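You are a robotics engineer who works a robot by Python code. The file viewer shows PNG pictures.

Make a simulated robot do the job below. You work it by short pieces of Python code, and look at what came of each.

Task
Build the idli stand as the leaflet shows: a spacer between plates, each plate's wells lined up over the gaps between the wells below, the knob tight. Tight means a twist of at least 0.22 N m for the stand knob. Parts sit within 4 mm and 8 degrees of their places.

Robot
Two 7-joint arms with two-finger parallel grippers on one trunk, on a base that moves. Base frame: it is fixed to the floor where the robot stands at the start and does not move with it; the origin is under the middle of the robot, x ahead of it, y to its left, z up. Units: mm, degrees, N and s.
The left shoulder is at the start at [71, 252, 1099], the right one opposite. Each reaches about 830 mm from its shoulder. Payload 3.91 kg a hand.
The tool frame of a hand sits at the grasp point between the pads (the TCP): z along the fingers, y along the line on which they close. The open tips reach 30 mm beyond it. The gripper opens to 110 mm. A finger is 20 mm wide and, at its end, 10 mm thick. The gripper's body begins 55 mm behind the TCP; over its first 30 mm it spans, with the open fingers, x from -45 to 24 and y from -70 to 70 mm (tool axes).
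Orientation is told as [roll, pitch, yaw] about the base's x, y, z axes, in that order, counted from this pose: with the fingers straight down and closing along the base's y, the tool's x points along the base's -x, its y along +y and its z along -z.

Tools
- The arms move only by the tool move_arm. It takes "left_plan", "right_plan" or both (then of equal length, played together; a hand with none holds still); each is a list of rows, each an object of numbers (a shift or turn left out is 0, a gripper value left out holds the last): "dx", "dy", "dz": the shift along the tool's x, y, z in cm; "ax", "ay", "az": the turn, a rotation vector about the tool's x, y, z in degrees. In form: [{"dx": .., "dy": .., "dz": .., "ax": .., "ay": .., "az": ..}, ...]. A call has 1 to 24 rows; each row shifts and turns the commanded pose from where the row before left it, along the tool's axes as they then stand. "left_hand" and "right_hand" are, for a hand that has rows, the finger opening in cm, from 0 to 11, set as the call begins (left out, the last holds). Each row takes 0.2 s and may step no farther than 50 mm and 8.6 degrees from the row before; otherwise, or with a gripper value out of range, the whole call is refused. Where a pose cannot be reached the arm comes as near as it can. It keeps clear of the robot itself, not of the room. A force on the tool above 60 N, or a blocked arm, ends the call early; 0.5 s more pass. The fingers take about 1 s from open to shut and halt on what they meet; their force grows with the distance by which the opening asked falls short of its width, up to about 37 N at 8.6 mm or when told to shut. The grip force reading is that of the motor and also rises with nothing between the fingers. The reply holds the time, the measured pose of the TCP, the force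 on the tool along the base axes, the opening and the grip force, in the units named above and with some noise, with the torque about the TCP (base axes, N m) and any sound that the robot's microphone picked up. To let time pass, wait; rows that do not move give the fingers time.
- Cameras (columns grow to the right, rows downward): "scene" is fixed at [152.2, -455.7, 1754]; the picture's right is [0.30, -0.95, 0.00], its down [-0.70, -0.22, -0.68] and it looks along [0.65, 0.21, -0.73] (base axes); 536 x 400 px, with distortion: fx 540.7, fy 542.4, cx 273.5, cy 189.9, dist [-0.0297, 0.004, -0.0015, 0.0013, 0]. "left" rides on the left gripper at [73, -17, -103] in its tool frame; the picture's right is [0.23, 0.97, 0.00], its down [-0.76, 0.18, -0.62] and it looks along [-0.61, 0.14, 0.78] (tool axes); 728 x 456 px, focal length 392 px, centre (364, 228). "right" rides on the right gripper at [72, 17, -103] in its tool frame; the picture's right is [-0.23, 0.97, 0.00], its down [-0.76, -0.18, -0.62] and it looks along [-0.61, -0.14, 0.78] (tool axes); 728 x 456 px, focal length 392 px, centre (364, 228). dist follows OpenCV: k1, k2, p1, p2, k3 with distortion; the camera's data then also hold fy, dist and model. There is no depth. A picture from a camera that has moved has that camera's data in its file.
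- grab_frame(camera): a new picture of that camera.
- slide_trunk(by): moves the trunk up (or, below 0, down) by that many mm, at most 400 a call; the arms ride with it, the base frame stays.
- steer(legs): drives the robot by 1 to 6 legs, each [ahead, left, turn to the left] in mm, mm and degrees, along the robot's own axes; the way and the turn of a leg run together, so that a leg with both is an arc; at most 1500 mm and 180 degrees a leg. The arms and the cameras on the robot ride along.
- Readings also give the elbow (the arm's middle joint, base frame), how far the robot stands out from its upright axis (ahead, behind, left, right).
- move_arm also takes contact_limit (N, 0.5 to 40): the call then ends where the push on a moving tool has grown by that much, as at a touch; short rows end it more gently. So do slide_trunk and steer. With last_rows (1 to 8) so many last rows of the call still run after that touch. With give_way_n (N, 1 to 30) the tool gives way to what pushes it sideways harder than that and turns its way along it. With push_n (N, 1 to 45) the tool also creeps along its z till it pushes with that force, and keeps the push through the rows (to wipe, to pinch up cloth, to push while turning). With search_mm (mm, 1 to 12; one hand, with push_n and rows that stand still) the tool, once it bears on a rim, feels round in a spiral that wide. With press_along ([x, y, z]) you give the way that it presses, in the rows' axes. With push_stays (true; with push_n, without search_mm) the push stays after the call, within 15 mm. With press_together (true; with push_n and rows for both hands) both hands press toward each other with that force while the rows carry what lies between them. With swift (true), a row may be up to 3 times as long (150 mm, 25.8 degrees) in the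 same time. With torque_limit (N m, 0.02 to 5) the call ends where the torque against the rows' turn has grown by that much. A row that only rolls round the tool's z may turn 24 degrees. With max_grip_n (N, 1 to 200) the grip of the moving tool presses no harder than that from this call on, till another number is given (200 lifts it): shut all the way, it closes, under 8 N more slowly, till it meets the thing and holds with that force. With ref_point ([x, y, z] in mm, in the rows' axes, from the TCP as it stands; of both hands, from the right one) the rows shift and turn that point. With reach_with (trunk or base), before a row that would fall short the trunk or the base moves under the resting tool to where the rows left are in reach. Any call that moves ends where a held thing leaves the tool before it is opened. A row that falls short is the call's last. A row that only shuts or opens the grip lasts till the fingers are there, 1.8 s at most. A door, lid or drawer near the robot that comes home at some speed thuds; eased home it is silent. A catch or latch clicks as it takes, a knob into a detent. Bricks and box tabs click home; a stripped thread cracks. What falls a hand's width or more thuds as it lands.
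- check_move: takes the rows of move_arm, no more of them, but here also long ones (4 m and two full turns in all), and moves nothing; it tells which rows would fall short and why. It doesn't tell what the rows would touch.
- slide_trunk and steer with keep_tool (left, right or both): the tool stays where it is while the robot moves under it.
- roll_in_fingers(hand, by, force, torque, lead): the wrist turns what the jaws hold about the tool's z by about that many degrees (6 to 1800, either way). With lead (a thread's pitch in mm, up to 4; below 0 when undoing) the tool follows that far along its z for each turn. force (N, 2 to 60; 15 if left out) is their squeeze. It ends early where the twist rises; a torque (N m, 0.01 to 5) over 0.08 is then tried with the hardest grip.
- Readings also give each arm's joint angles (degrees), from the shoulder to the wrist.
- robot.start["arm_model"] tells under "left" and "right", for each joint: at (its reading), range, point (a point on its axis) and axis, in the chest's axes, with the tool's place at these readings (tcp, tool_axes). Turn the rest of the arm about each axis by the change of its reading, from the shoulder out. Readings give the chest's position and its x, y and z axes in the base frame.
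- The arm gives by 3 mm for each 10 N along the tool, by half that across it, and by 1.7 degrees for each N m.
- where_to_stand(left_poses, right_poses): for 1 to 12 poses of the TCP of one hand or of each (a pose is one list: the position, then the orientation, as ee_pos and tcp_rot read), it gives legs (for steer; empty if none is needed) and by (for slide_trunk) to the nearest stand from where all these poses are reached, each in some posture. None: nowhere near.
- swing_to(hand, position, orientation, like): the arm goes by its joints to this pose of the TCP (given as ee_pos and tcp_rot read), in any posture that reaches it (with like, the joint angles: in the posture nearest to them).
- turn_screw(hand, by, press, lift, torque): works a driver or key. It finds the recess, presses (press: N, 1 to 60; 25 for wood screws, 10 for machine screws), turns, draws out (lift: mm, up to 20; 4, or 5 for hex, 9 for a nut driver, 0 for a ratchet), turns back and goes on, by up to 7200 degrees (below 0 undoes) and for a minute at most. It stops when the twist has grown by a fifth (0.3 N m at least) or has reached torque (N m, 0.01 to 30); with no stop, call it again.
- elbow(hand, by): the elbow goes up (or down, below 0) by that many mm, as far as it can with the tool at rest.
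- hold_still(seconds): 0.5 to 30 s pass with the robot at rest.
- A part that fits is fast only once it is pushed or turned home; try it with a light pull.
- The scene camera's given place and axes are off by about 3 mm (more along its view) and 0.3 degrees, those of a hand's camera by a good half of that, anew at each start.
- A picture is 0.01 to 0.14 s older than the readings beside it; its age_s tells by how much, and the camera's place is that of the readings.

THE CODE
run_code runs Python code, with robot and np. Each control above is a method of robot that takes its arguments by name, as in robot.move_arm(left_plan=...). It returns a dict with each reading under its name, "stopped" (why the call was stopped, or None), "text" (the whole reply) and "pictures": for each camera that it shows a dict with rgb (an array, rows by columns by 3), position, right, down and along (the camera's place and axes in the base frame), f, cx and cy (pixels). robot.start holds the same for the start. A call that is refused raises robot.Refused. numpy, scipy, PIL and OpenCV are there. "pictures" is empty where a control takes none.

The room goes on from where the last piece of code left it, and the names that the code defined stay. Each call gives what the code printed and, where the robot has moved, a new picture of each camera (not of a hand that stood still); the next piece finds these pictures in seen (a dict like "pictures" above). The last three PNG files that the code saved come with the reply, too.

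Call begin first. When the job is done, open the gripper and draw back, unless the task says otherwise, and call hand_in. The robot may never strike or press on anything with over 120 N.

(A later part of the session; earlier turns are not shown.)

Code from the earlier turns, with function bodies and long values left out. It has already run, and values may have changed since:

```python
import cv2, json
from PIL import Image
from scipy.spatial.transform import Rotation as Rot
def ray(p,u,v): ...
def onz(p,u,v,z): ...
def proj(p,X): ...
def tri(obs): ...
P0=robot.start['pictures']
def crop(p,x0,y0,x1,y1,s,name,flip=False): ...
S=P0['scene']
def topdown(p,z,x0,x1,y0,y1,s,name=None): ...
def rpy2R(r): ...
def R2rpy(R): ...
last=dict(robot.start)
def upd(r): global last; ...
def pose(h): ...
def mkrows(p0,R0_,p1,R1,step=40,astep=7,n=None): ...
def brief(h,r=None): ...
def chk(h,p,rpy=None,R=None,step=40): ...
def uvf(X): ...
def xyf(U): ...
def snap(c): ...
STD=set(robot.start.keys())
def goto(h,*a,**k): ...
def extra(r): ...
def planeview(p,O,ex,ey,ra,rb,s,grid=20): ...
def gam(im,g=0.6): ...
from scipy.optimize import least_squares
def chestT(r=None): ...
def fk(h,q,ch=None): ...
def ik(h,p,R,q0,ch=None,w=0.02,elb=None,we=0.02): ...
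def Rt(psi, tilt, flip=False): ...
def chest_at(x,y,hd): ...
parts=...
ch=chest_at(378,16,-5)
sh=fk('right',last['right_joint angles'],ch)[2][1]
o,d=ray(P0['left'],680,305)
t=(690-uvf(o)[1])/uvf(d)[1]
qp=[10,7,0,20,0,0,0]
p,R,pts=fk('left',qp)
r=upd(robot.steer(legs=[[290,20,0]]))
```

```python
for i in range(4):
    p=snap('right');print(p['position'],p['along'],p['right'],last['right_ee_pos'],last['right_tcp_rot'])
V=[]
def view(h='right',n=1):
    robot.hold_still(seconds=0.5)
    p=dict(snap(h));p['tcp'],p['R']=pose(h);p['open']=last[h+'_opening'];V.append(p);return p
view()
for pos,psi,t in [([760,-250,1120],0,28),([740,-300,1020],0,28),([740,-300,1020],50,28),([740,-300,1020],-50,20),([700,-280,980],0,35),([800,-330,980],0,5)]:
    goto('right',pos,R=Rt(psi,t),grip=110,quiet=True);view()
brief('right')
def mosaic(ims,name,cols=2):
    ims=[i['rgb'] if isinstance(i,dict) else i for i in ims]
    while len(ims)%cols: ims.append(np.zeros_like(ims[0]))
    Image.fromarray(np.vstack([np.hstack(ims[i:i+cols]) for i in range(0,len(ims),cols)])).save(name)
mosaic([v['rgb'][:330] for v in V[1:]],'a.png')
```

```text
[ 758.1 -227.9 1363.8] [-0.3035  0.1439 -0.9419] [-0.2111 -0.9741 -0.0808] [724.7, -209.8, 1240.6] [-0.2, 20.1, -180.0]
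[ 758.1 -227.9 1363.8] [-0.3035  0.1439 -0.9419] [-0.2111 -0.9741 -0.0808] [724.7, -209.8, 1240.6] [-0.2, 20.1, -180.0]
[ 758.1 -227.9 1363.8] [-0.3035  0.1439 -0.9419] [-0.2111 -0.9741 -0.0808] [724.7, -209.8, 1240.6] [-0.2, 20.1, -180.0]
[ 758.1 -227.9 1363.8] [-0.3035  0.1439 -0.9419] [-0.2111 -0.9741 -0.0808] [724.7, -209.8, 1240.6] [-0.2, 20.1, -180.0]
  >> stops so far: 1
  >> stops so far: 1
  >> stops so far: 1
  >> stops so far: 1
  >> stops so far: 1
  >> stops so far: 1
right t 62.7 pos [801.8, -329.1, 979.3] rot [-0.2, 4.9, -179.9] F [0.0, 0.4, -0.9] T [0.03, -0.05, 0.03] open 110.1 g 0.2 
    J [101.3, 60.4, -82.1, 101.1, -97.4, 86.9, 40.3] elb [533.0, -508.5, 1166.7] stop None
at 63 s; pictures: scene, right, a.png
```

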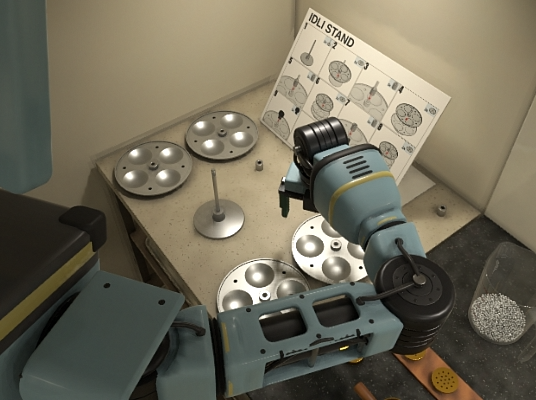

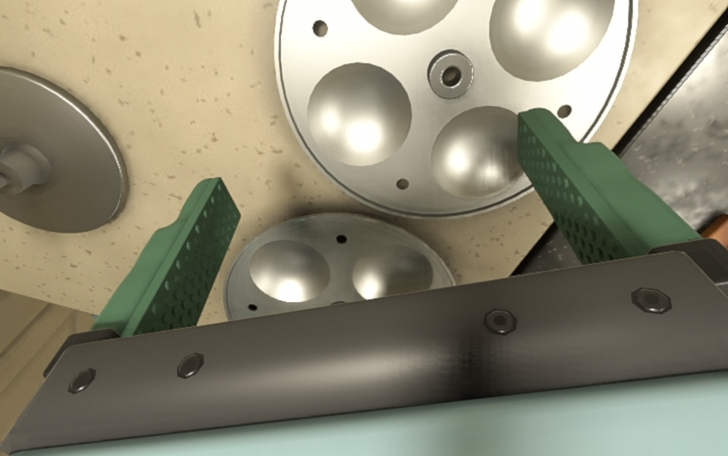

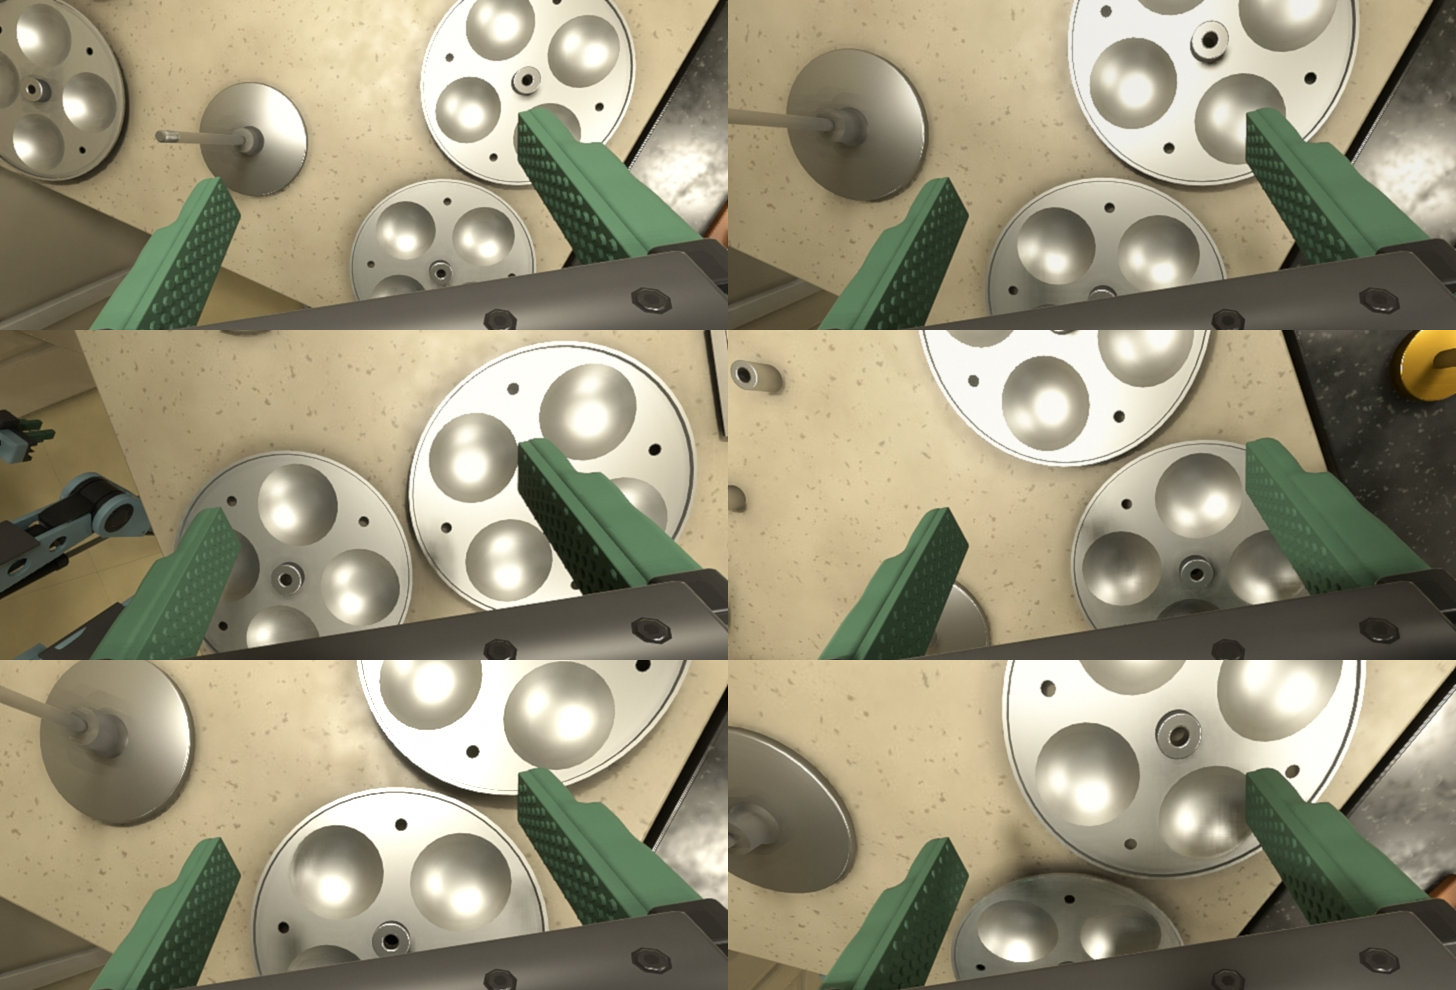

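```python
STD.add('stops so far')
A_=[]
for i in range(10):
    r=upd(robot.hold_still(seconds=0.5));p=snap('right');P,R=pose('right')
    A_.append([*last['right_ee_pos'],*last['right_tcp_rot'][:2],*(R.T@(p['position']-P)),*(R.T@p['along']*57.3),*last['right_ft_force']])
A_=np.array(A_);np.set_printoptions(suppress=True,linewidth=160,precision=2);print(A_);print(A_.std(0))
def blob(p,u,v,r=8,dark=True):
    g=p['rgb'].astype(float).mean(2)
    for it in range(2):
        x0,y0=int(round(u))-r,int(round(v))-r
        if x0<0 or y0<0 or x0+2*r+1>g.shape[1]: return None
        w=g[y0:y0+2*r+1,x0:x0+2*r+1]
        bg=np.median(np.r_[w[0],w[-1],w[:,0],w[:,-1]]);mn=np.percentile(w,4)
        m=np.clip((bg-w)/(bg-mn+1e-6)*3-0.6,0,1)
        yy,xx=np.mgrid[0:2*r+1,0:2*r+1]
        m[(xx-r)**2+(yy-r)**2>r*r]=0
        u,v=x0+(m*xx).sum()/m.sum(),y0+(m*yy).sum()/m.sum()
    return u,v
obs={'B1':{0:None,1:(449,58),2:(378,11),3:(513,58),4:(245,51),6:(320,28)},
'B2':{0:(496,75),1:(493,157),2:(441,148),3:(446,197),4:(391,86),5:(472,91),6:(402,184)},
'B3':{0:(581,31),1:(599,107),2:(582,78),6:(564,111)},
'A1':{0:(458,113),1:(447,201),2:(381,208),3:(363,191),5:(401,164),6:(341,239)},
'A2':{0:(397,166),1:(370,264),2:(285,290),3:(231,171),4:(398,174),5:(283,267),6:(252,307)}}
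O=[]
for k,d in obs.items():
    o=[]
    for i,uv in d.items():
        if uv is None: continue
        b=blob(V[i],*uv,r=10 if i>=5 else 8); o.append((V[i],*b)); O.append((k,i,*b))
    X,e=tri(o);print(k,X,np.round(e,1))
```

```text
[[ 802.   -329.    978.9    -0.2     5.     72.24   18.45 -103.26  -34.82   -8.13   44.78    0.1    -0.8     0.8 ]
 [ 802.   -329.1   978.9    -0.2     5.     72.34   18.45 -103.25  -34.81   -8.13   44.78    0.1     0.1     0.8 ]
 [ 802.   -329.1   979.     -0.2     5.     72.33   18.45 -103.15  -34.81   -8.13   44.78    0.5     0.7    -0.9 ]
 [ 802.   -329.    979.     -0.2     5.     72.33   18.45 -103.15  -34.81   -8.13   44.78    0.6     0.4     0.1 ]
 [ 802.   -329.    979.     -0.2     5.     72.33   18.45 -103.15  -34.81   -8.13   44.78   -0.6     0.1     0.6 ]
 [ 802.   -329.    979.     -0.2     5.     72.33   18.45 -103.15  -34.81   -8.13   44.78   -0.3     0.5     0.3 ]
 [ 802.   -329.    979.     -0.2     5.     72.33   18.45 -103.15  -34.81   -8.13   44.78    0.1    -0.6     0.1 ]
 [ 802.   -329.1   979.     -0.2     5.     72.33   18.35 -103.15  -34.81   -8.13   44.78    0.6    -0.2    -0.8 ]
 [ 802.   -329.1   979.     -0.2     5.     72.33   18.35 -103.15  -34.81   -8.13   44.78   -1.      0.2     0.9 ]
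 [ 802.   -329.    979.     -0.2     5.     72.33   18.45 -103.15  -34.81   -8.13   44.78    0.4     0.5    -0.8 ]]
[0.   0.05 0.04 0.   0.   0.03 0.04 0.04 0.   0.   0.   0.51 0.47 0.67]
B1 [ 845.74 -316.38  876.54] [0.8 0.5 1.3 1.7 0.9]
B2 [ 753.01 -340.93  873.5 ] [0.2 1.1 0.9 1.8 1.4 1.4 0.3]
B3 [ 778.09 -433.86  874.57] [0.4 1.1 0.7 0.5]
A1 [ 720.73 -293.99  872.82] [0.2 1.  0.9 1.4 1.6 0.6]
A2 [ 690.57 -232.87  909.58] [24.  17.5  9.5  9.9 72.2 17.2 11.7]
at 68 s; pictures: scene
```

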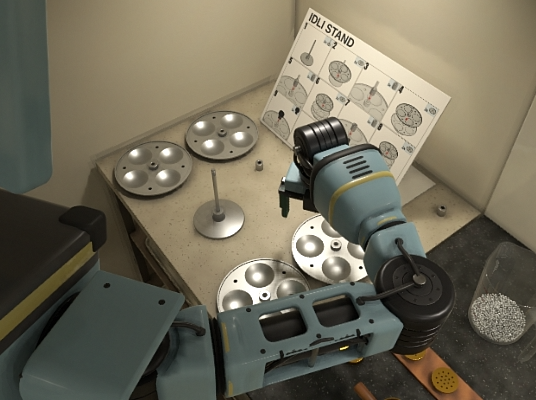

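```python
for v in V:
    R=v['R'];print(R.T@(v['position']-v['tcp']),R.T@v['along']*57.3,R.T@v['right']*57.3)
O=[(k if not(k=='A2' and i==4) else 'A1',i,u,v) for k,i,u,v in O]
def camR(p): return np.stack([p['right'],p['down'],p['along']],1)
def corr(p,c):
    q=dict(p);R=camR(p);R2=R@Rot.from_rotvec(c[3:6],degrees=True).as_matrix()
    q['position']=p['position']+R@c[:3];q['right'],q['down'],q['along']=R2.T
    if len(c)>6: q['f']=p['f']*(1+c[6]/100)
    return q
def bundle(O,V,c0=np.zeros(6)):
    keys=sorted(set(o[0] for o in O))
    X0=np.array([tri([(V[i],u,v) for k,i,u,v in O if k==kk])[0] for kk in keys])
    def f(x):
        c=x[:6];X=x[6:].reshape(-1,3);C={i:corr(V[i],c) for i in set(o[1] for o in O)}
        e=[proj(C[i],X[keys.index(k)])[0]-(u,v) for k,i,u,v in O]
        return np.r_[np.ravel(e),c[:3]/2*0.5,c[3:]/0.2*0.5]
    s=least_squares(f,np.r_[c0,X0.ravel()],loss='soft_l1')
    return s.x[:6],dict(zip(keys,s.x[6:].reshape(-1,3))),s.fun[:-6].reshape(-1,2)
c,X,e=bundle(O,V);print(c,X,e.std())
for o,ee in sorted(zip(O,e.tolist()),key=lambda a:a[0][1]):print(o[:2],np.round(ee,2))
```

```text
[  73.68   17.74 -104.5 ] [-34.87  -8.09  44.75] [-12.96  55.82  -0.01]
[  71.46   18.13 -104.72] [-34.82  -8.14  44.77] [-13.12  55.78  -0.06]
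[  73.67   17.04 -104.17] [-34.86  -7.97  44.78] [-13.03  55.8   -0.22]
[  71.87   16.5  -103.96] [-34.94  -8.02  44.71] [-12.89  55.83  -0.06]
[  72.93   18.91 -103.94] [-34.72  -8.14  44.86] [-13.    55.81   0.07]
[  71.72   17.32 -103.26] [-34.78  -8.18  44.8 ] [-13.    55.8    0.09]
[  72.32   18.35 -102.96] [-34.74  -8.13  44.84] [-13.03  55.8    0.02]
[ 0.78 -1.92  1.25  0.06 -0.35  0.23] {'A1': array([ 722.14, -292.93,  870.45]), 'A2': array([ 674.45, -208.69,  870.63]), 'B1': array([ 847.62, -316.31,  872.67]), 'B2': array([ 754.23, -340.43,  870.87]), 'B3': array([ 779.36, -432.73,  873.61])} 0.7347777503117515
('B2', 0) [0.71 0.16]
('B3', 0) [ 0.98 -0.84]
('A1', 0) [0.4  0.22]
('A2', 0) [0.1  0.31]
('B1', 1) [-0.4  -0.26]
('B2', 1) [-0.67  0.2 ]
('B3', 1) [-0.59 -0.9 ]
('A1', 1) [-0.75  0.17]
('A2', 1) [-0.83  0.14]
('B1', 2) [0.66 2.24]
('B2', 2) [0.15 2.33]
('B3', 2) [-0.42  1.28]
('A1', 2) [0.29 1.92]
('A2', 2) [0.34 1.37]
('B1', 3) [ 0.02 -0.43]
('B2', 3) [-0.62 -0.35]
('A1', 3) [-0.47 -0.35]
('A2', 3) [-0.25 -0.4 ]
('B1', 4) [-0.79 -0.24]
('B2', 4) [-0.62  0.15]
('A1', 4) [-0.57  0.04]
('B2', 5) [ 0.63 -0.64]
('A1', 5) [ 0.65 -0.67]
('A2', 5) [ 0.58 -1.43]
('B1', 6) [0.17 0.1 ]
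('B2', 6) [ 0.29 -0.42]
('B3', 6) [0.34 0.15]
('A1', 6) [ 0.17 -0.27]
('A2', 6) [-0.   -0.01]
at 68 s; pictures: none, as the robot has not moved
```

```python
MT={'right':np.array([72.5,17.5,-103.6]),'left':np.array([73,-17,-103.])}
MR={'right':Rot.from_matrix([v['R'].T@camR(v) for v in V]).mean().as_matrix()}
def fuse(p,h='right'):
    q=dict(p)
    q['position']=(p['position']+p['tcp']+p['R']@MT[h])/2
    R=Rot.from_matrix([camR(p),p['R']@MR[h]]).mean().as_matrix()
    q['right'],q['down'],q['along']=R.T
    return q
c,X,e=bundle(O,[fuse(v) for v in V]);print(c,X,e.std())
CAL=c
def cam(p): return corr(fuse(p),CAL)
n0=len(V)
goto('right',[690,-280,960],R=Rt(0,28),grip=60,quiet=True);view()
goto('right',[660,-275,925],R=Rt(0,28),quiet=True);view()
goto('right',[660,-275,925],R=Rt(40,45),quiet=True);view()
goto('right',[700,-250,1070],R=Rt(20,28),quiet=True)
goto('right',[815,-120,1060],R=Rt(20,28),quiet=True);view()
goto('right',[770,-135,1030],R=Rt(20,55),quiet=True);view()
goto('right',[815,-120,1060],R=Rt(-30,40),quiet=True);view()
brief('right')
mosaic([v['rgb'][:330] for v in V[n0:]],'a.png')
```

```text
[-0.22 -2.21  0.44 -0.01 -0.26  0.17] {'A1': array([ 722.67, -292.4 ,  871.8 ]), 'A2': array([ 674.93, -208.42,  872.05]), 'B1': array([ 848.07, -315.43,  873.83]), 'B2': array([ 754.76, -339.77,  872.21]), 'B3': array([ 779.96, -431.88,  874.54])} 0.5954064580121019
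  >> right hand out of reach, approached as far as the arm can: row 1 (row 1: joint 4 at its end (1 is at the shoulder); short by 3.0 mm and 6.0 degrees)
  >> right hand out of reach, approached as far as the arm can: row 1 (row 1: joint 4 at its end (1 is at the shoulder); short by 20.0 mm and 2.0 degrees)
right t 79.1 pos [816.0, -122.4, 1059.2] rot [0.3, 39.8, 150.5] F [0.1, -1.3, -0.4] T [-0.04, 0.01, 0.01] open 59.7 g 0.1 
    J [109.0, 28.4, -86.1, 113.0, -127.8, 108.1, 106.8] elb [652.7, -363.0, 1188.4] stop None
at 80 s; pictures: scene, right, a.png
```

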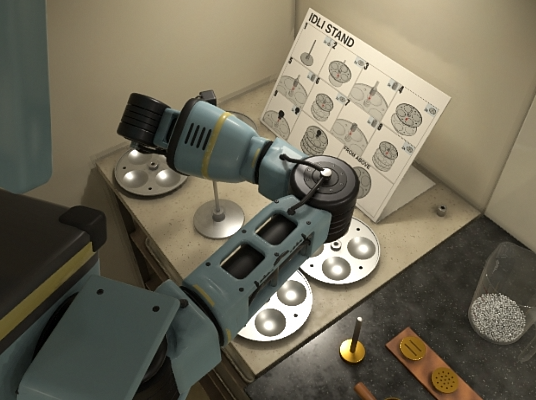

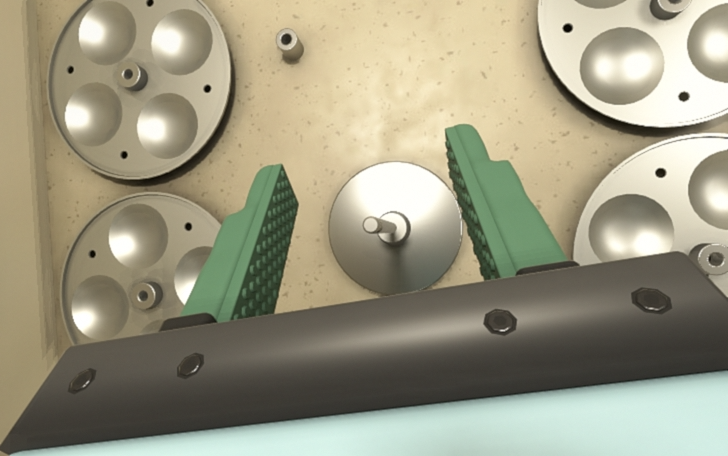

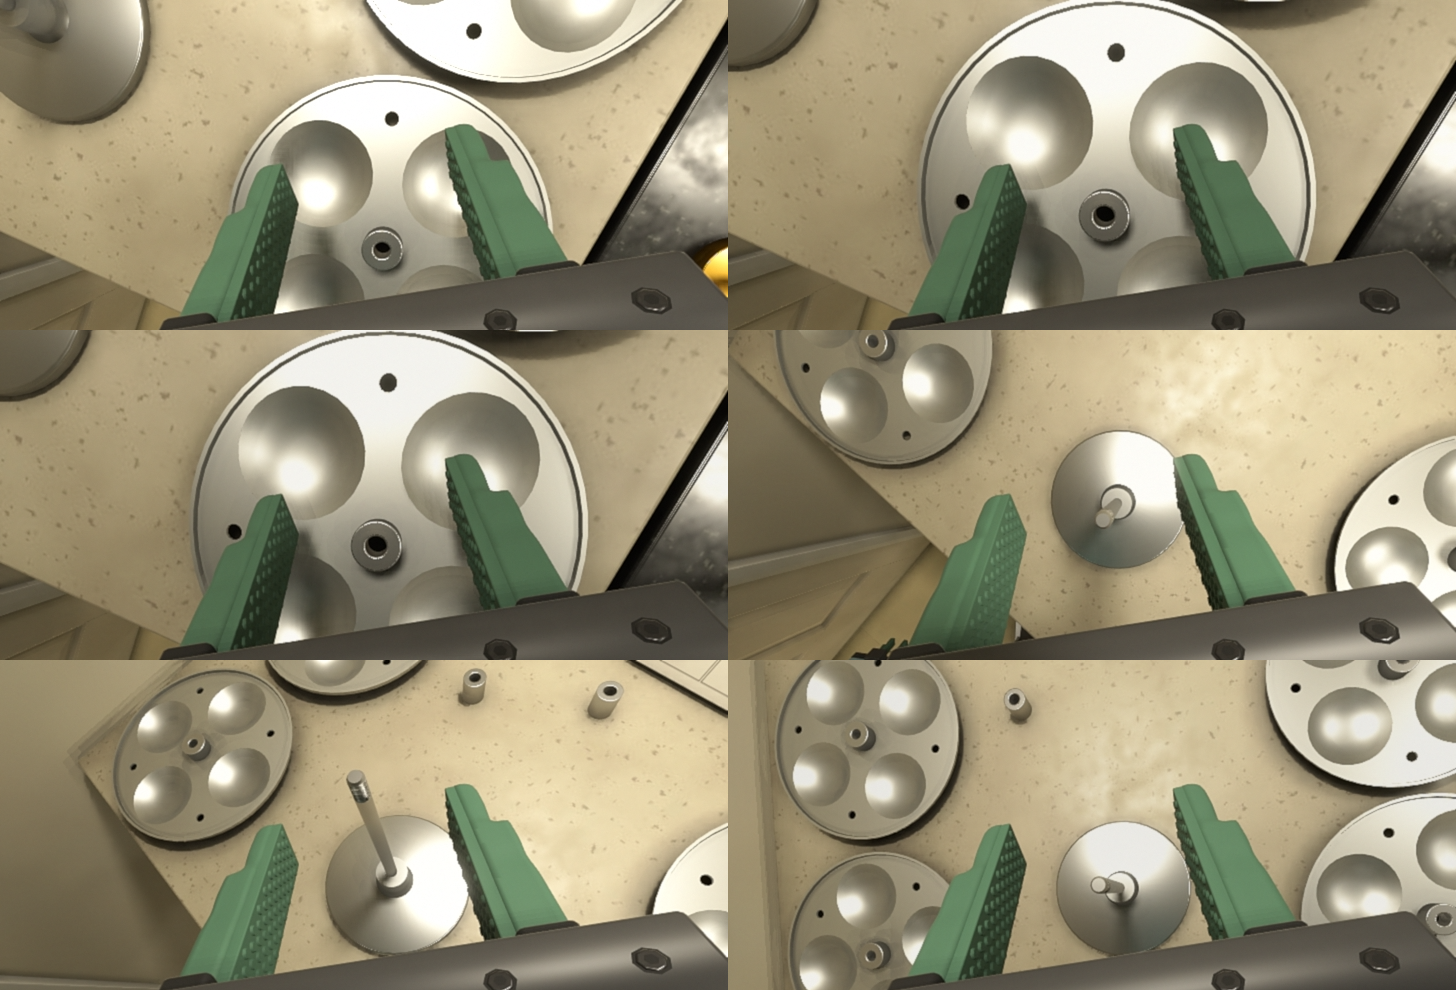

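```python
def zoom(p,u,v,r=40,s=6,ticks=10):
    im=p['rgb'] if isinstance(p,dict) else p
    M=np.array([[1/s,0,u-r],[0,1/s,v-r]],float)
    out=cv2.warpAffine(im,M,(int(2*r*s),int(2*r*s)),flags=cv2.INTER_CUBIC|cv2.WARP_INVERSE_MAP)
    for g in range(int(np.ceil((u-r)/ticks))*ticks,int(u+r),ticks):
        x=int((g-u+r)*s);cv2.line(out,(x,0),(x,8),(255,0,0),1);cv2.putText(out,str(g),(x+1,20),0,0.35,(255,0,0),1)
    for g in range(int(np.ceil((v-r)/ticks))*ticks,int(v+r),ticks):
        y=int((g-v+r)*s);cv2.line(out,(0,y),(8,y),(255,0,0),1);cv2.putText(out,str(g),(9,y+4),0,0.35,(255,0,0),1)
    return out
mosaic([zoom(V[n0],382,248),zoom(V[n0+1],376,215),zoom(V[1],527,80),zoom(V[n0+3],380,180),zoom(V[n0+4],360,130),zoom(V[n0+5],380,226)],'a.png',3)
```

```text
at 80 s; pictures: a.png
```

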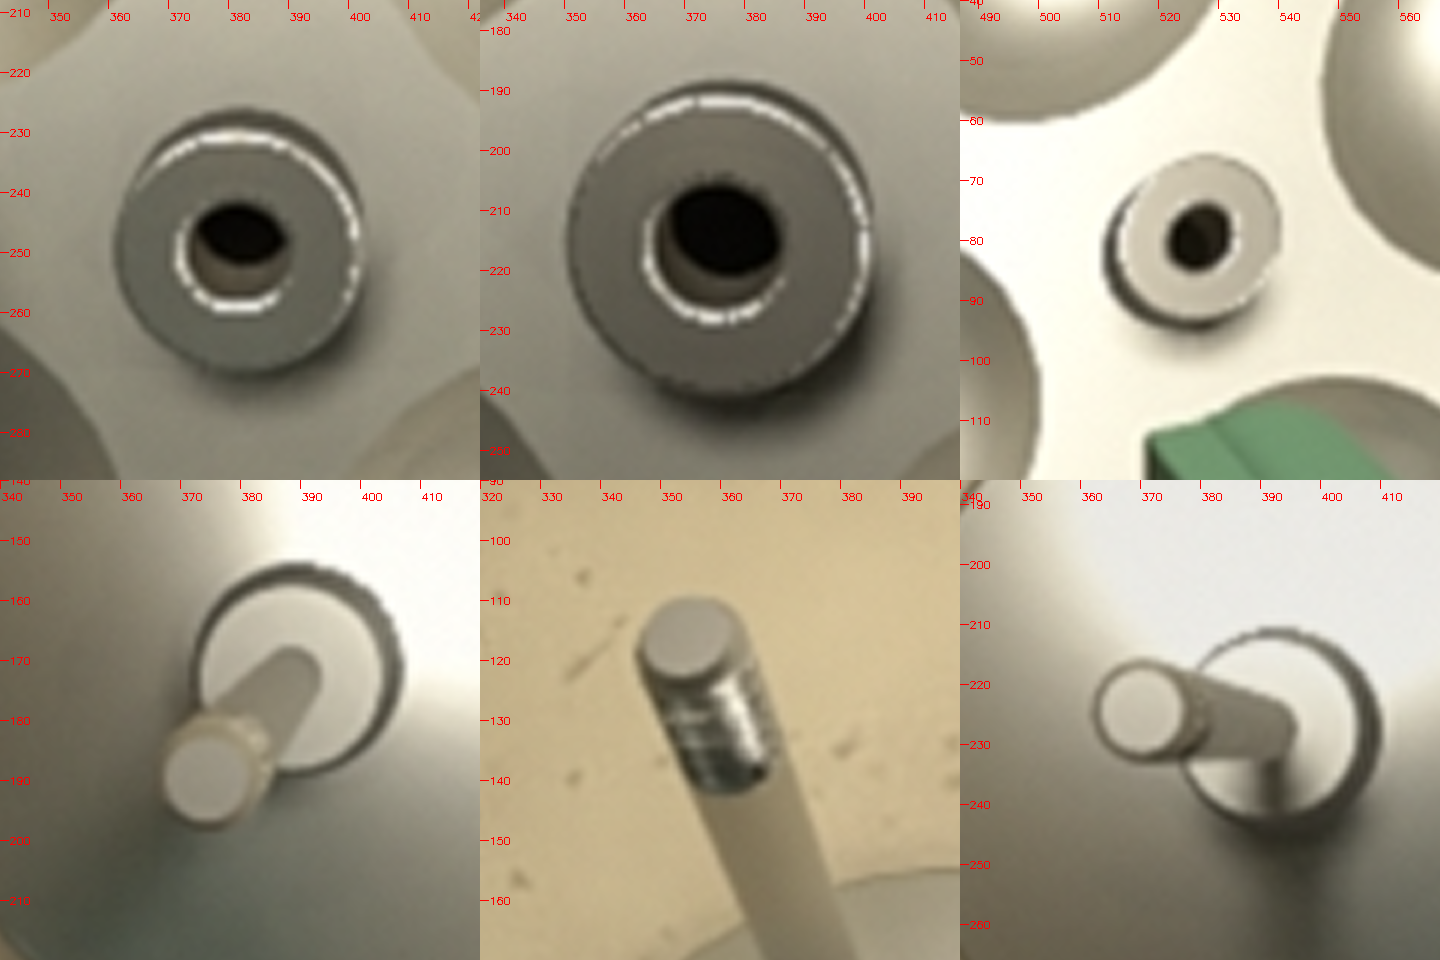

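```python
C=[cam(v) for v in V]
rod,e=tri([(C[n0+3],374.3,189.7),(C[n0+4],354.6,115.7),(C[n0+5],370.2,224.5)]);print('rod',rod,e)
d=(rod-C[n0+5]['position'])@C[n0+5]['along'];print('rod dia',17*d/392,'flat',13.7*d/392)
col,e=tri([(C[n0+3],388.2,172.3),(C[n0+4],394,211),(C[n0+5],391.2,226.5)]);print('collar',col,e)
hubA,e=tri([(C[n0],379.6,250.2),(C[n0+1],375.2,216),(C[3],286,249.5),(C[4],469,244),(C[1],441,273.5)]);print('hubA',hubA,e)
d=(hubA-C[n0+1]['position'])@C[n0+1]['along'];print('hub dia',50*d/392,'hole',20.3*d/392)
hubB,e=tri([(C[1],527,79.2),(C[2],482,39.5),(C[6],451.5,75)]);print('hubB',hubB,e)
print('C',tri([(C[n0+3],145,11.5),(C[n0+4],192.3,83),(C[n0+5],145,296),(C[1],31,90)]))
print('s1',tri([(C[n0+4],475,18),(C[n0+5],286.5,39),(C[4],15,44)]))
# table height by speckle matching
sift=cv2.SIFT_create(contrastThreshold=0.01)
def feats(p):
    g=cv2.cvtColor(p['rgb'],cv2.COLOR_RGB2GRAY);return sift.detectAndCompute(g,None)
def match3d(a,b,tol=1.5):
    ka,da=feats(a);kb,db=feats(b)
    ms=[m for m,n in cv2.BFMatcher().knnMatch(da,db,k=2) if m.distance<0.75*n.distance]
    out=[]
    for m in ms:
        pa,pb=ka[m.queryIdx].pt,kb[m.trainIdx].pt
        if np.hypot(pa[0]-pb[0],pa[1]-pb[1])<3: continue
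        X,e=tri([(a,*pa),(b,*pb)])
        if e[0]<tol: out.append(X)
    return np.array(out)
for i,j in [(1,2),(2,5),(2,6),(n0,2),(n0+3,n0+5),(n0+4,n0+5),(n0+3,1),(n0+4,1),(n0+3,2)]:
    X=match3d(C[i],C[j]);m=(X[:,2]>840)&(X[:,2]<868);print(i,j,m.sum(),np.median(X[m,2]))
```

```text
rod [ 816.22 -117.99 1013.86] [0.10881606874924082, 0.3732893170929075, 0.2673771595619928]
rod dia 7.488305249376993 flat 6.034693053909695
collar [ 816.81 -118.35  890.15] [0.7015519971686637, 0.5093373703868649, 0.29138995004233514]
hubA [ 656.92 -274.72  882.91] [1.266490359236432, 0.5870480201844914, 0.28258205071804215, 0.30084547121859034, 0.9832707410118211]
hub dia 21.590086702244434 hole 8.765575201111242
hubB [ 814.37 -374.17  884.  ] [0.2660575579640895, 0.11680275394882102, 0.16227427742377337]
C (array([906.41,  78.28, 886.53]), [0.27571377414633386, 1.4174615567752604, 1.2470231531946057, 1.0178249995976518])
s1 (array([1136.78, -163.15,  695.85]), [29.409926895898558, 27.730624547409235, 26.399489146415206])
1 2 67 864.203360768601
2 5 72 855.5657426185015
2 6 41 861.7031888498906
7 2 38 856.9859189074123
10 12 57 865.3666614265705
11 12 42 862.2169608288289
10 1 18 860.7864660608179
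11 1 31 854.9434915885971
10 2 29 862.8629340296432
at 80 s; pictures: none, as the robot has not moved
```

```python
def hv(psi): return np.array([np.cos(np.radians(psi)),np.sin(np.radians(psi)),0])
def circfit(p,X,radii,win=3.0,z=None,signs=None):
    g=cv2.GaussianBlur(p['rgb'].astype(np.float32).mean(2),(0,0),0.6)
    from scipy.ndimage import map_coordinates
    th=np.linspace(0,2*np.pi,90,endpoint=False);U=np.stack([np.cos(th),np.sin(th),0*th],1)
    def sc(cx):
        s=0
        for r in radii:
            a=proj(p,cx+U*(r-0.3));b=proj(p,cx+U*(r+0.3))
            d=map_coordinates(g,[a[:,1],a[:,0]],order=1)-map_coordinates(g,[b[:,1],b[:,0]],order=1)
            s+=np.sqrt(np.abs(d)).mean()
        return s
    X=np.array(X,float)
    for w,st in ((win,0.4),(0.4,0.1)):
        gs=np.arange(-w,w+1e-6,st)
        X=max((X+[a,b,0] for a in gs for b in gs),key=sc)
    return X
def overlay(p,X,radii,r=40,s=6,extra_pts=()):
    u,v=proj(p,X)[0];out=zoom(p,u,v,r,s)
    th=np.linspace(0,2*np.pi,24,endpoint=False);U=np.stack([np.cos(th),np.sin(th),0*th],1)
    for rr in radii:
        for a in proj(p,X+U*rr): cv2.circle(out,(int(round((a[0]-u+r)*s)),int(round((a[1]-v+r)*s))),1,(0,255,0),-1)
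    for Y in extra_pts:
        a=proj(p,Y)[0];cv2.drawMarker(out,(int(round((a[0]-u+r)*s)),int(round((a[1]-v+r)*s))),(255,0,255),0,10,1)
    return out
def rel(h,d,rot=None,n=None,step=40,grip=None,hold=0,quiet=False,**kw):
    p0,Ra=pose(h)
    R=Ra if rot is None else Rot.from_rotvec(rot,degrees=True).as_matrix()@Ra
    rows=mkrows(p0,Ra,p0+np.array(d,float),R,step,7,n)+[dict(dx=0.0)]*hold
    a={h+'_plan':rows}
    if grip is not None: a[h+'_hand']=grip/10
    r=upd(robot.move_arm(**a,**kw));extra(r)
    if not quiet: brief(h)
    return r
goto('right',[740,-230,1080],R=Rt(-10,28),quiet=True)
goto('right',[700,-275,960],R=Rt(-10,28),quiet=True,grip=40)
T=hubA-8*hv(-10);T[2]=925
goto('right',T,R=Rt(-10,28))
p=cam(view());H=circfit(p,[*hubA[:2],883.3],[4.4,10.8]);print(H)
Image.fromarray(overlay(p,H,[4.4,10.8])).save('a.png')
```

```text
right t 83.2 pos [672.5, -275.6, 938.0] rot [-0.2, 27.8, 169.8] F [-0.9, -0.3, -0.5] T [0.0, -0.01, -0.03] open 40.5 g 0.0 
    J [93.6, 72.9, -93.2, 143.7, -136.7, 79.8, 86.7] elb [463.7, -540.7, 1155.0] stop None
  >> right hand out of reach, approached as far as the arm can: row 2 (row 2: joint 4 at its end (1 is at the shoulder); short by 25.0 mm and 0.0 degrees)
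[ 656.02 -274.62  883.3 ]
at 84 s; pictures: scene, right, a.png
```

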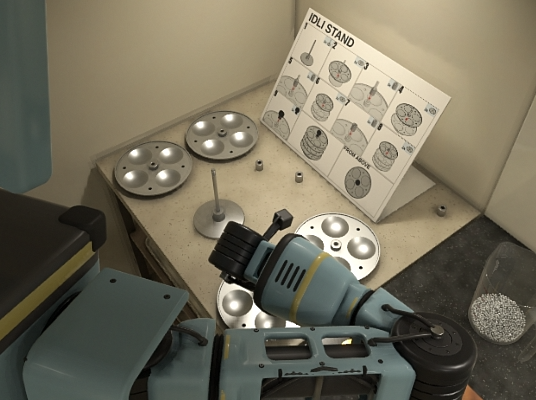

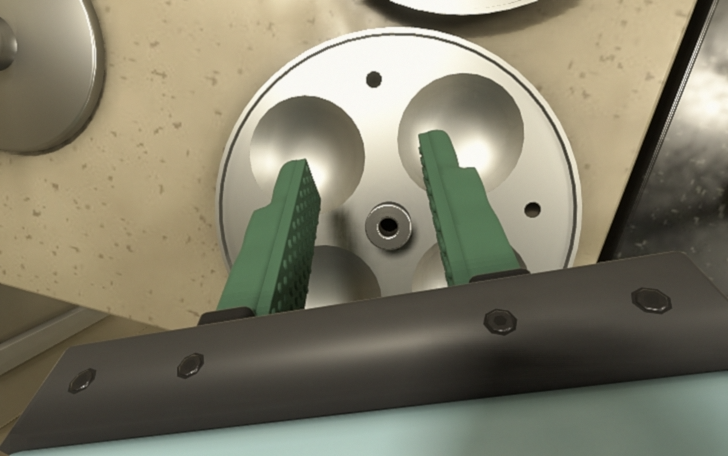

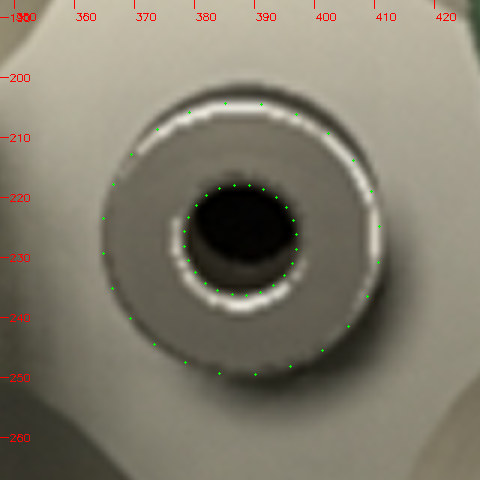

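```python
r=upd(robot.steer(legs=[[-70,0,0]]));extra(r);print(r['robot x, y, heading']);brief('right')
goto('right',[640,-273,935],R=Rt(-10,28),quiet=True)
T=H-8*hv(-10);T[2]=920
goto('right',T,R=Rt(-10,28))
p=cam(view());H=circfit(p,H,[4.4,10.8]);print(H)
Image.fromarray(overlay(p,H,[4.4,10.8])).save('a.png')
```

```text
[225.9, 19.3, -0.0]
right t 85.0 pos [601.4, -276.5, 939.0] rot [-0.2, 27.8, 169.8] F [0.0, -0.5, 0.0] T [0.03, 0.03, -0.01] open 40.5 g 0.0 
    J [93.6, 72.9, -93.2, 143.7, -136.6, 79.8, 86.6] elb [395.3, -540.8, 1156.3] stop None
right t 86.3 pos [647.8, -275.0, 918.0] rot [0.1, 28.4, 170.0] F [0.0, -0.1, 0.4] T [-0.01, 0.01, 0.01] open 40.5 g 0.1 
    J [91.7, 67.7, -92.4, 134.1, -137.6, 76.6, 83.9] elb [420.4, -527.4, 1143.2] stop None
[ 656.62 -274.92  883.3 ]
at 87 s; pictures: scene, right, left, a.png
```

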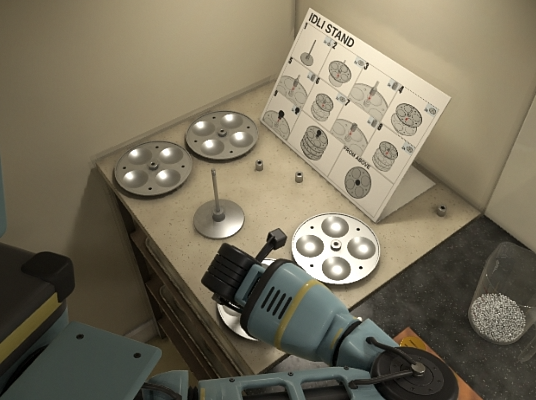

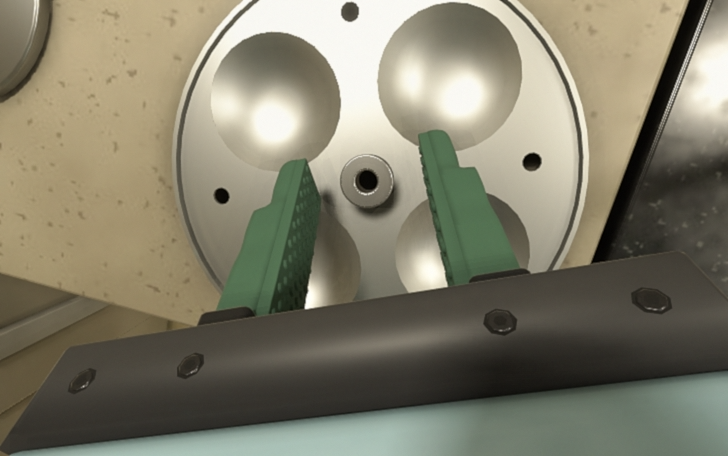

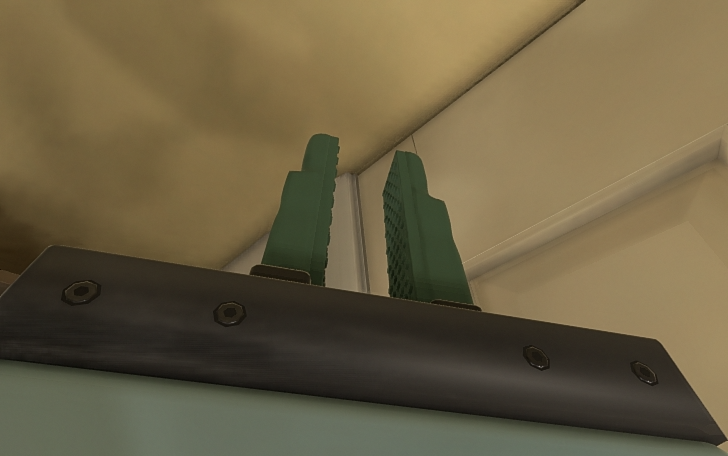

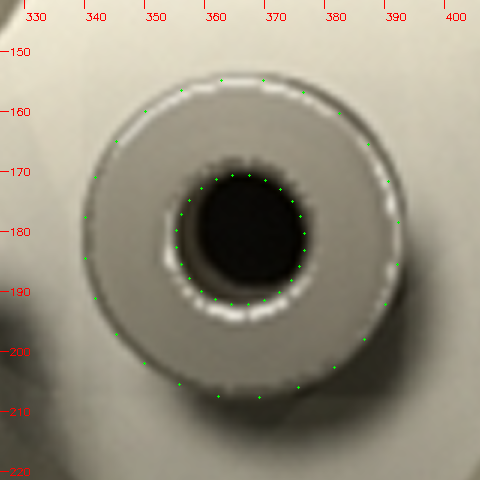

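```python
r=rel('right',[0,0,-8],grip=32)
r=rel('right',[0,0,-12],n=12,contact_limit=2.5)
r=upd(robot.hold_still(seconds=0.5));brief('right')
```

```text
right t 87.5 pos [648.9, -274.0, 911.2] rot [0.1, 28.5, 170.1] F [-0.1, 0.2, 0.0] T [0.0, 0.02, -0.01] open 32.5 g 0.1 
    J [90.8, 67.2, -92.7, 133.4, -138.9, 75.9, 84.0] elb [419.3, -527.8, 1141.4] stop None
  >> stopped in row 10 (right hand): the force on the tool changed by as much as was asked; the commanded pose now lies on the row's line, as far along as the tool got
right t 90.0 pos [648.3, -273.4, 903.4] rot [0.1, 28.5, 170.1] F [-0.4, 0.5, 0.3] T [0.01, 0.02, 0.0] open 32.5 g 0.0 
    J [89.8, 66.9, -92.9, 132.9, -140.0, 75.3, 84.3] elb [423.7, -527.2, 1134.7] stop stopped in row 10 (right hand): the force on the tool changed by as much as was asked; the commanded pose now lies on the row's line, as far along as the tool got
right t 90.5 pos [648.4, -273.4, 903.5] rot [0.1, 28.5, 170.1] F [0.1, -0.5, 0.4] T [0.02, -0.01, -0.02] open 32.5 g 0.0 
    J [89.8, 66.9, -92.9, 132.9, -139.9, 75.3, 84.3] elb [423.7, -527.2, 1134.7] stop None
at 91 s; pictures: scene, right
```

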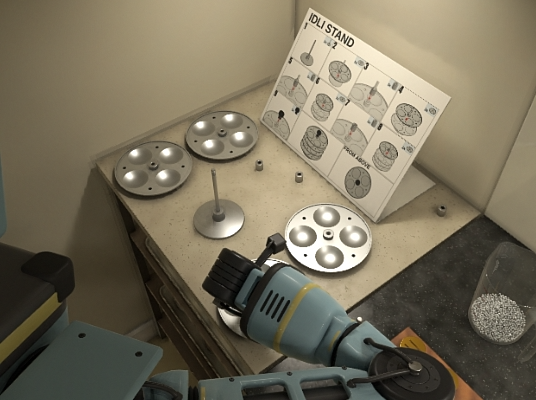

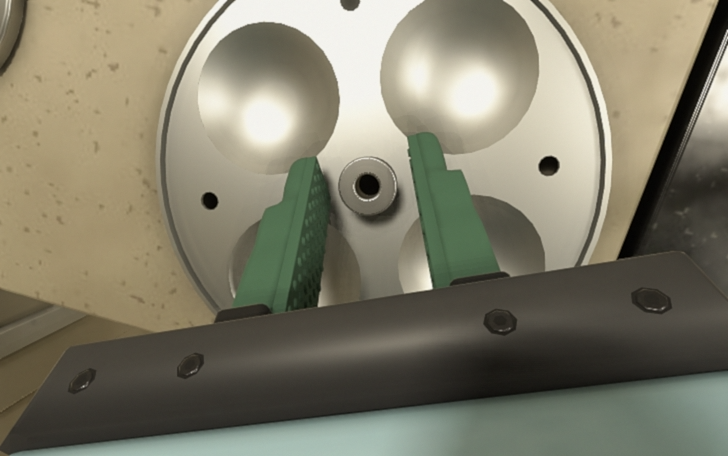

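```python
mosaic([zoom(S,300,260,90,4),zoom(seen['scene'],300,260,90,4)],'b.png')
r=rel('right',[0,0,0.7],quiet=True)
r=rel('right',[0,0,0],grip=0,hold=4,max_grip_n=30)
p1=cam(view())
r=rel('right',[0,0,30],n=4,hold=3)
p2=cam(view())
mosaic([zoom(p1,368,185),zoom(p2,368,185)],'a.png')
```

```text
>> left_mean force: [0.05, 0.09, -0.06]
  >> right_mean force: [0.14, 0.02, -0.1]
right t 92.6 pos [648.4, -273.2, 906.5] rot [0.2, 28.5, 170.3] F [0.3, 1.0, -0.5] T [0.0, 0.02, -0.02] open 21.3 g 28.4 
    J [89.9, 66.9, -92.8, 133.0, -139.8, 75.4, 84.2] elb [421.1, -523.5, 1138.9] stop None
  >> left_mean force: [0.32, 0.15, 0.04]
  >> right_mean force: [0.43, 0.39, -1.34]
right t 94.6 pos [648.8, -273.8, 934.4] rot [0.2, 28.5, 170.3] F [-0.5, -0.3, -0.9] T [0.01, 0.03, 0.0] open 21.3 g 28.7 
    J [92.6, 67.9, -90.0, 134.9, -134.9, 78.2, 82.5] elb [420.4, -527.8, 1148.9] stop None
at 95 s; pictures: scene, right, b.png, a.png
```

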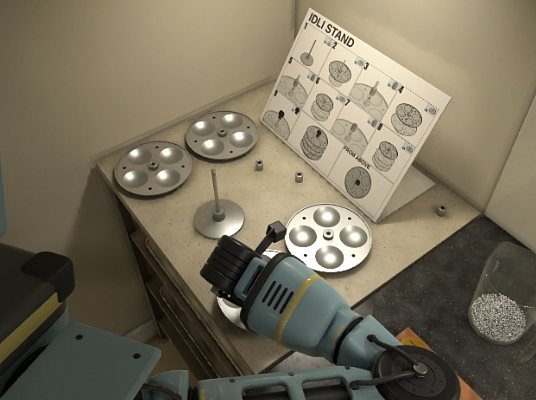

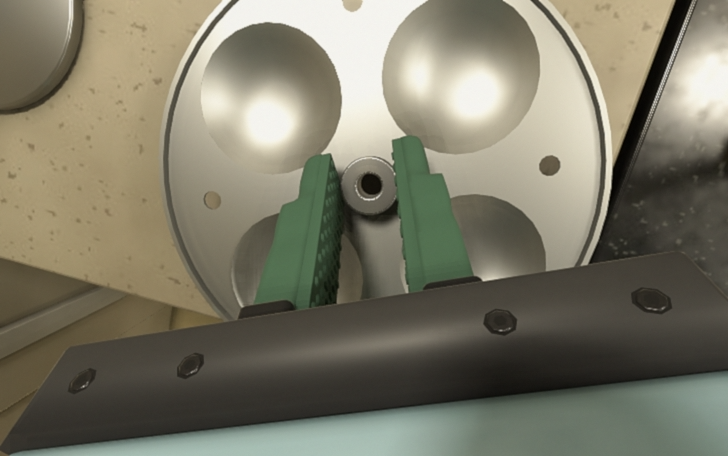

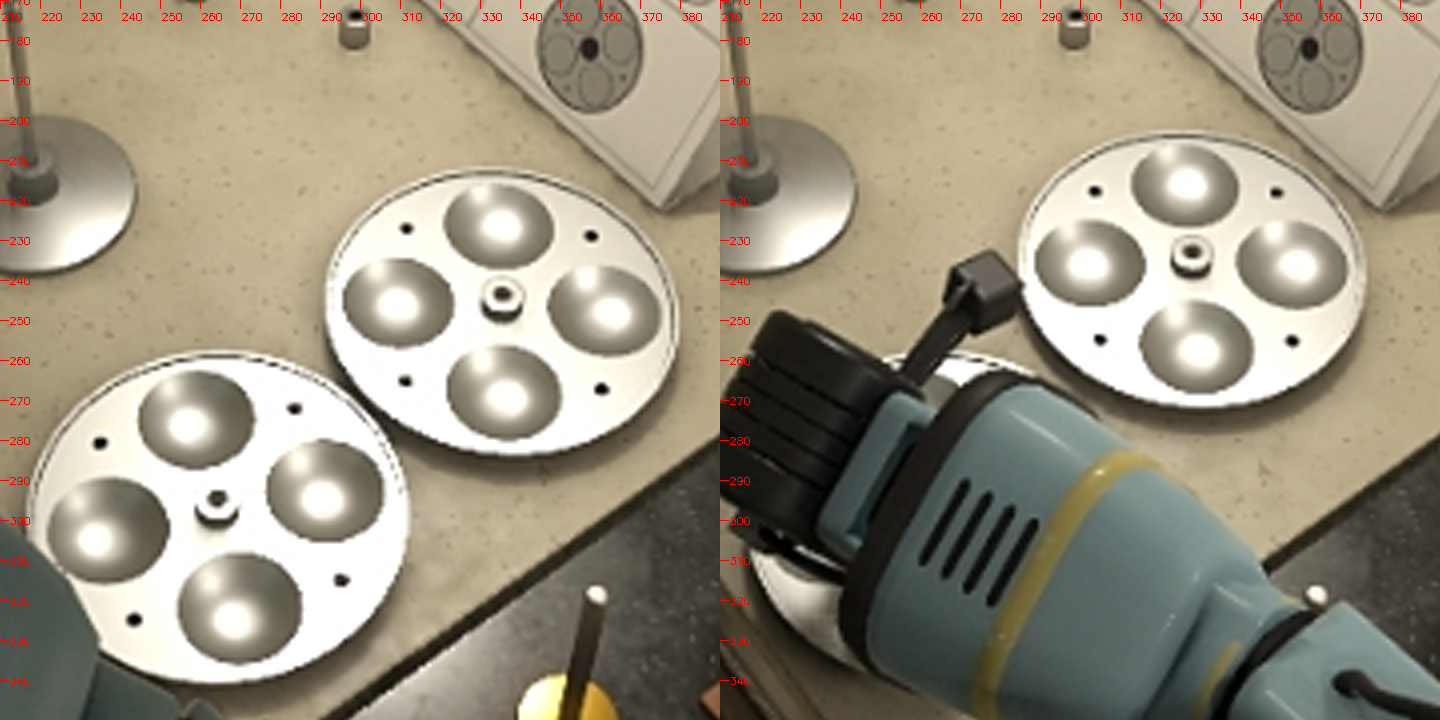

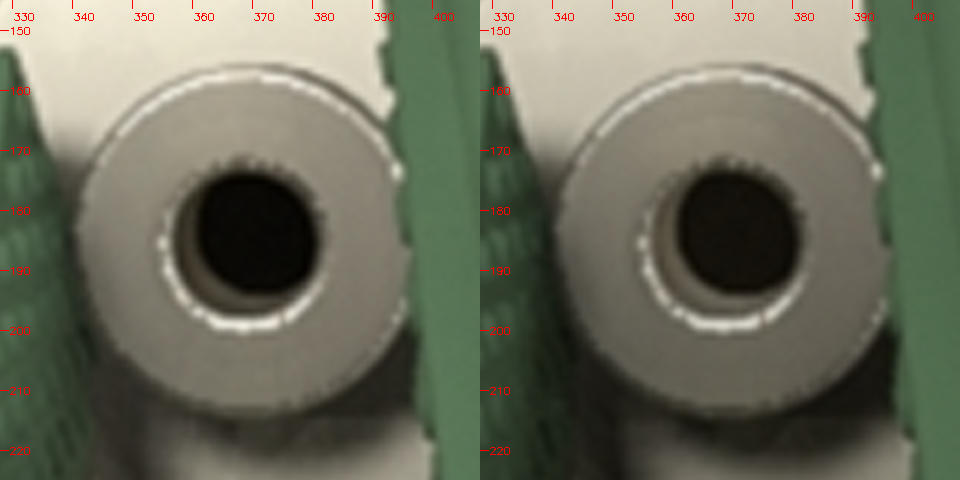

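```python
Hh=circfit(p1,[*H[:2],883.3],[4.4,10.8])
def tocam(p,X): return camR(p).T@(np.array(X)-p['position'])
def fromcam(p,x): return p['position']+camR(p)@x
hc=tocam(p1,Hh);upc=camR(p1).T@np.array([0,0,1.])
print(Hh,hc,p1['R'].T@(Hh-p1['tcp']))
RA=np.array([3.,3,3])
goto('right',[665,-275,1080],R=Rt(-10,28.3),step=25,quiet=True)
T=rod-8.3*hv(10);T[2]=1080
goto('right',T,R=Rt(10,28.3),step=25,astep=4,quiet=True)
T[2]=1054
goto('right',T,R=Rt(10,28.3),step=10)
p=cam(view())
hub=fromcam(p,hc);print('hub top',hub,'rod',rod,'up',camR(p)@upc)
def bright(im,g=0.45): return gam(im,g)
Image.fromarray(bright(overlay(p,rod,[3.0],r=25,s=14))).save('a.png')
```

```text
[ 655.62 -275.32  883.3 ] [  1.85 -15.86 147.86] [-4.5   0.79 23.96]
right t 100.2 pos [808.8, -119.4, 1054.9] rot [-0.3, 28.3, -170.0] F [-0.1, -0.9, -1.0] T [-0.01, 0.0, 0.0] open 21.3 g 28.7 
    J [108.1, 35.0, -82.1, 99.8, -113.7, 80.1, 55.2] elb [562.8, -399.3, 1186.7] stop None
hub top [ 816.59 -118.31 1031.8 ] rod [ 816.22 -117.99 1013.86] up [ 0.01 -0.01  1.  ]
at 101 s; pictures: scene, right, a.png
```

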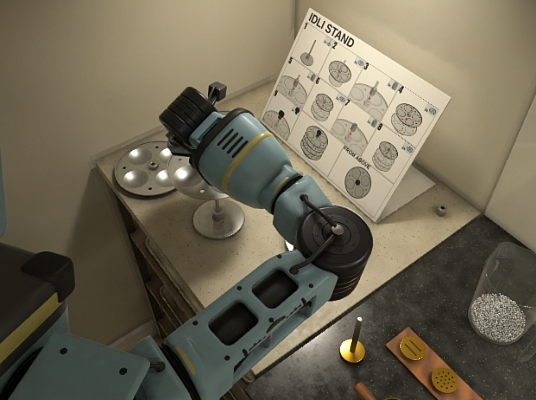

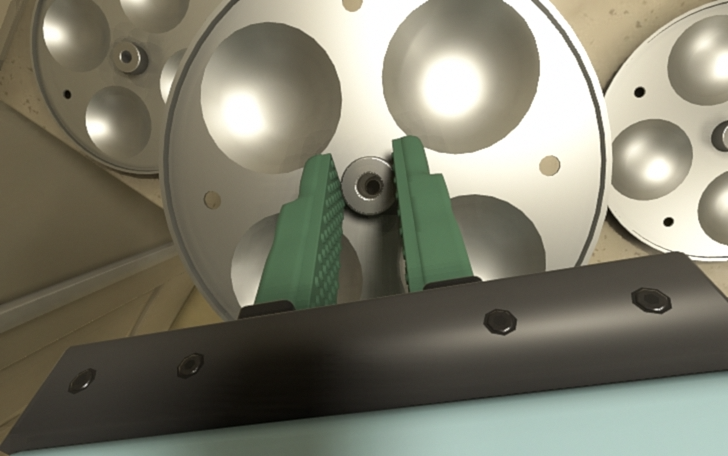

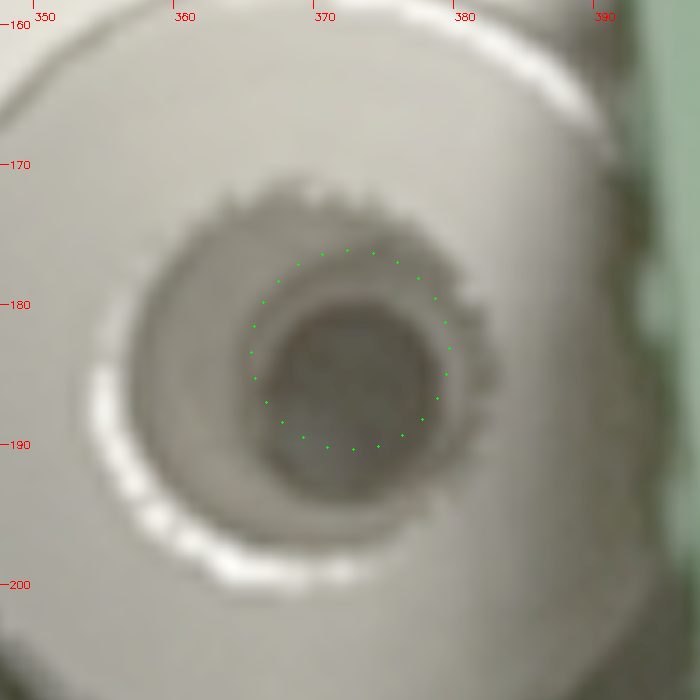

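```python
def align(p,uv,zt=1014):
    hub=fromcam(p,hc);up=camR(p)@upc
    bot=hub-up*12
    X=onz(p,*uv,zt);d=X-bot;print('rod seen',X,'hub bottom',bot,'d',d);return d
d=align(p,(372.7,187))
rel('right',[d[0],d[1],-2],hold=2)
p=cam(view())
hub=fromcam(p,hc);ax=hub-(camR(p)@upc)*12;ax[2]=1014;print(hub,proj(p,ax))
Image.fromarray(bright(overlay(p,ax,[3.0],r=25,s=14))).save('a.png')
```

```text
rod seen [ 814.64 -118.01 1014.  ] hub bottom [ 816.52 -118.23 1019.8 ] d [-1.88  0.23 -5.8 ]
  >> left_mean force: [0.31, 0.24, 0.27]
  >> right_mean force: [-0.18, 0.02, -1.43]
right t 101.4 pos [807.6, -118.9, 1052.8] rot [-0.4, 28.3, -170.0] F [0.2, 0.0, -1.6] T [-0.02, 0.01, 0.02] open 21.3 g 29.4 
    J [107.9, 35.1, -82.2, 100.3, -114.0, 80.1, 55.6] elb [562.2, -398.7, 1185.0] stop None
[ 815.34 -118.65 1029.49] [[372.6  182.94]]
at 102 s; pictures: scene, a.png
```

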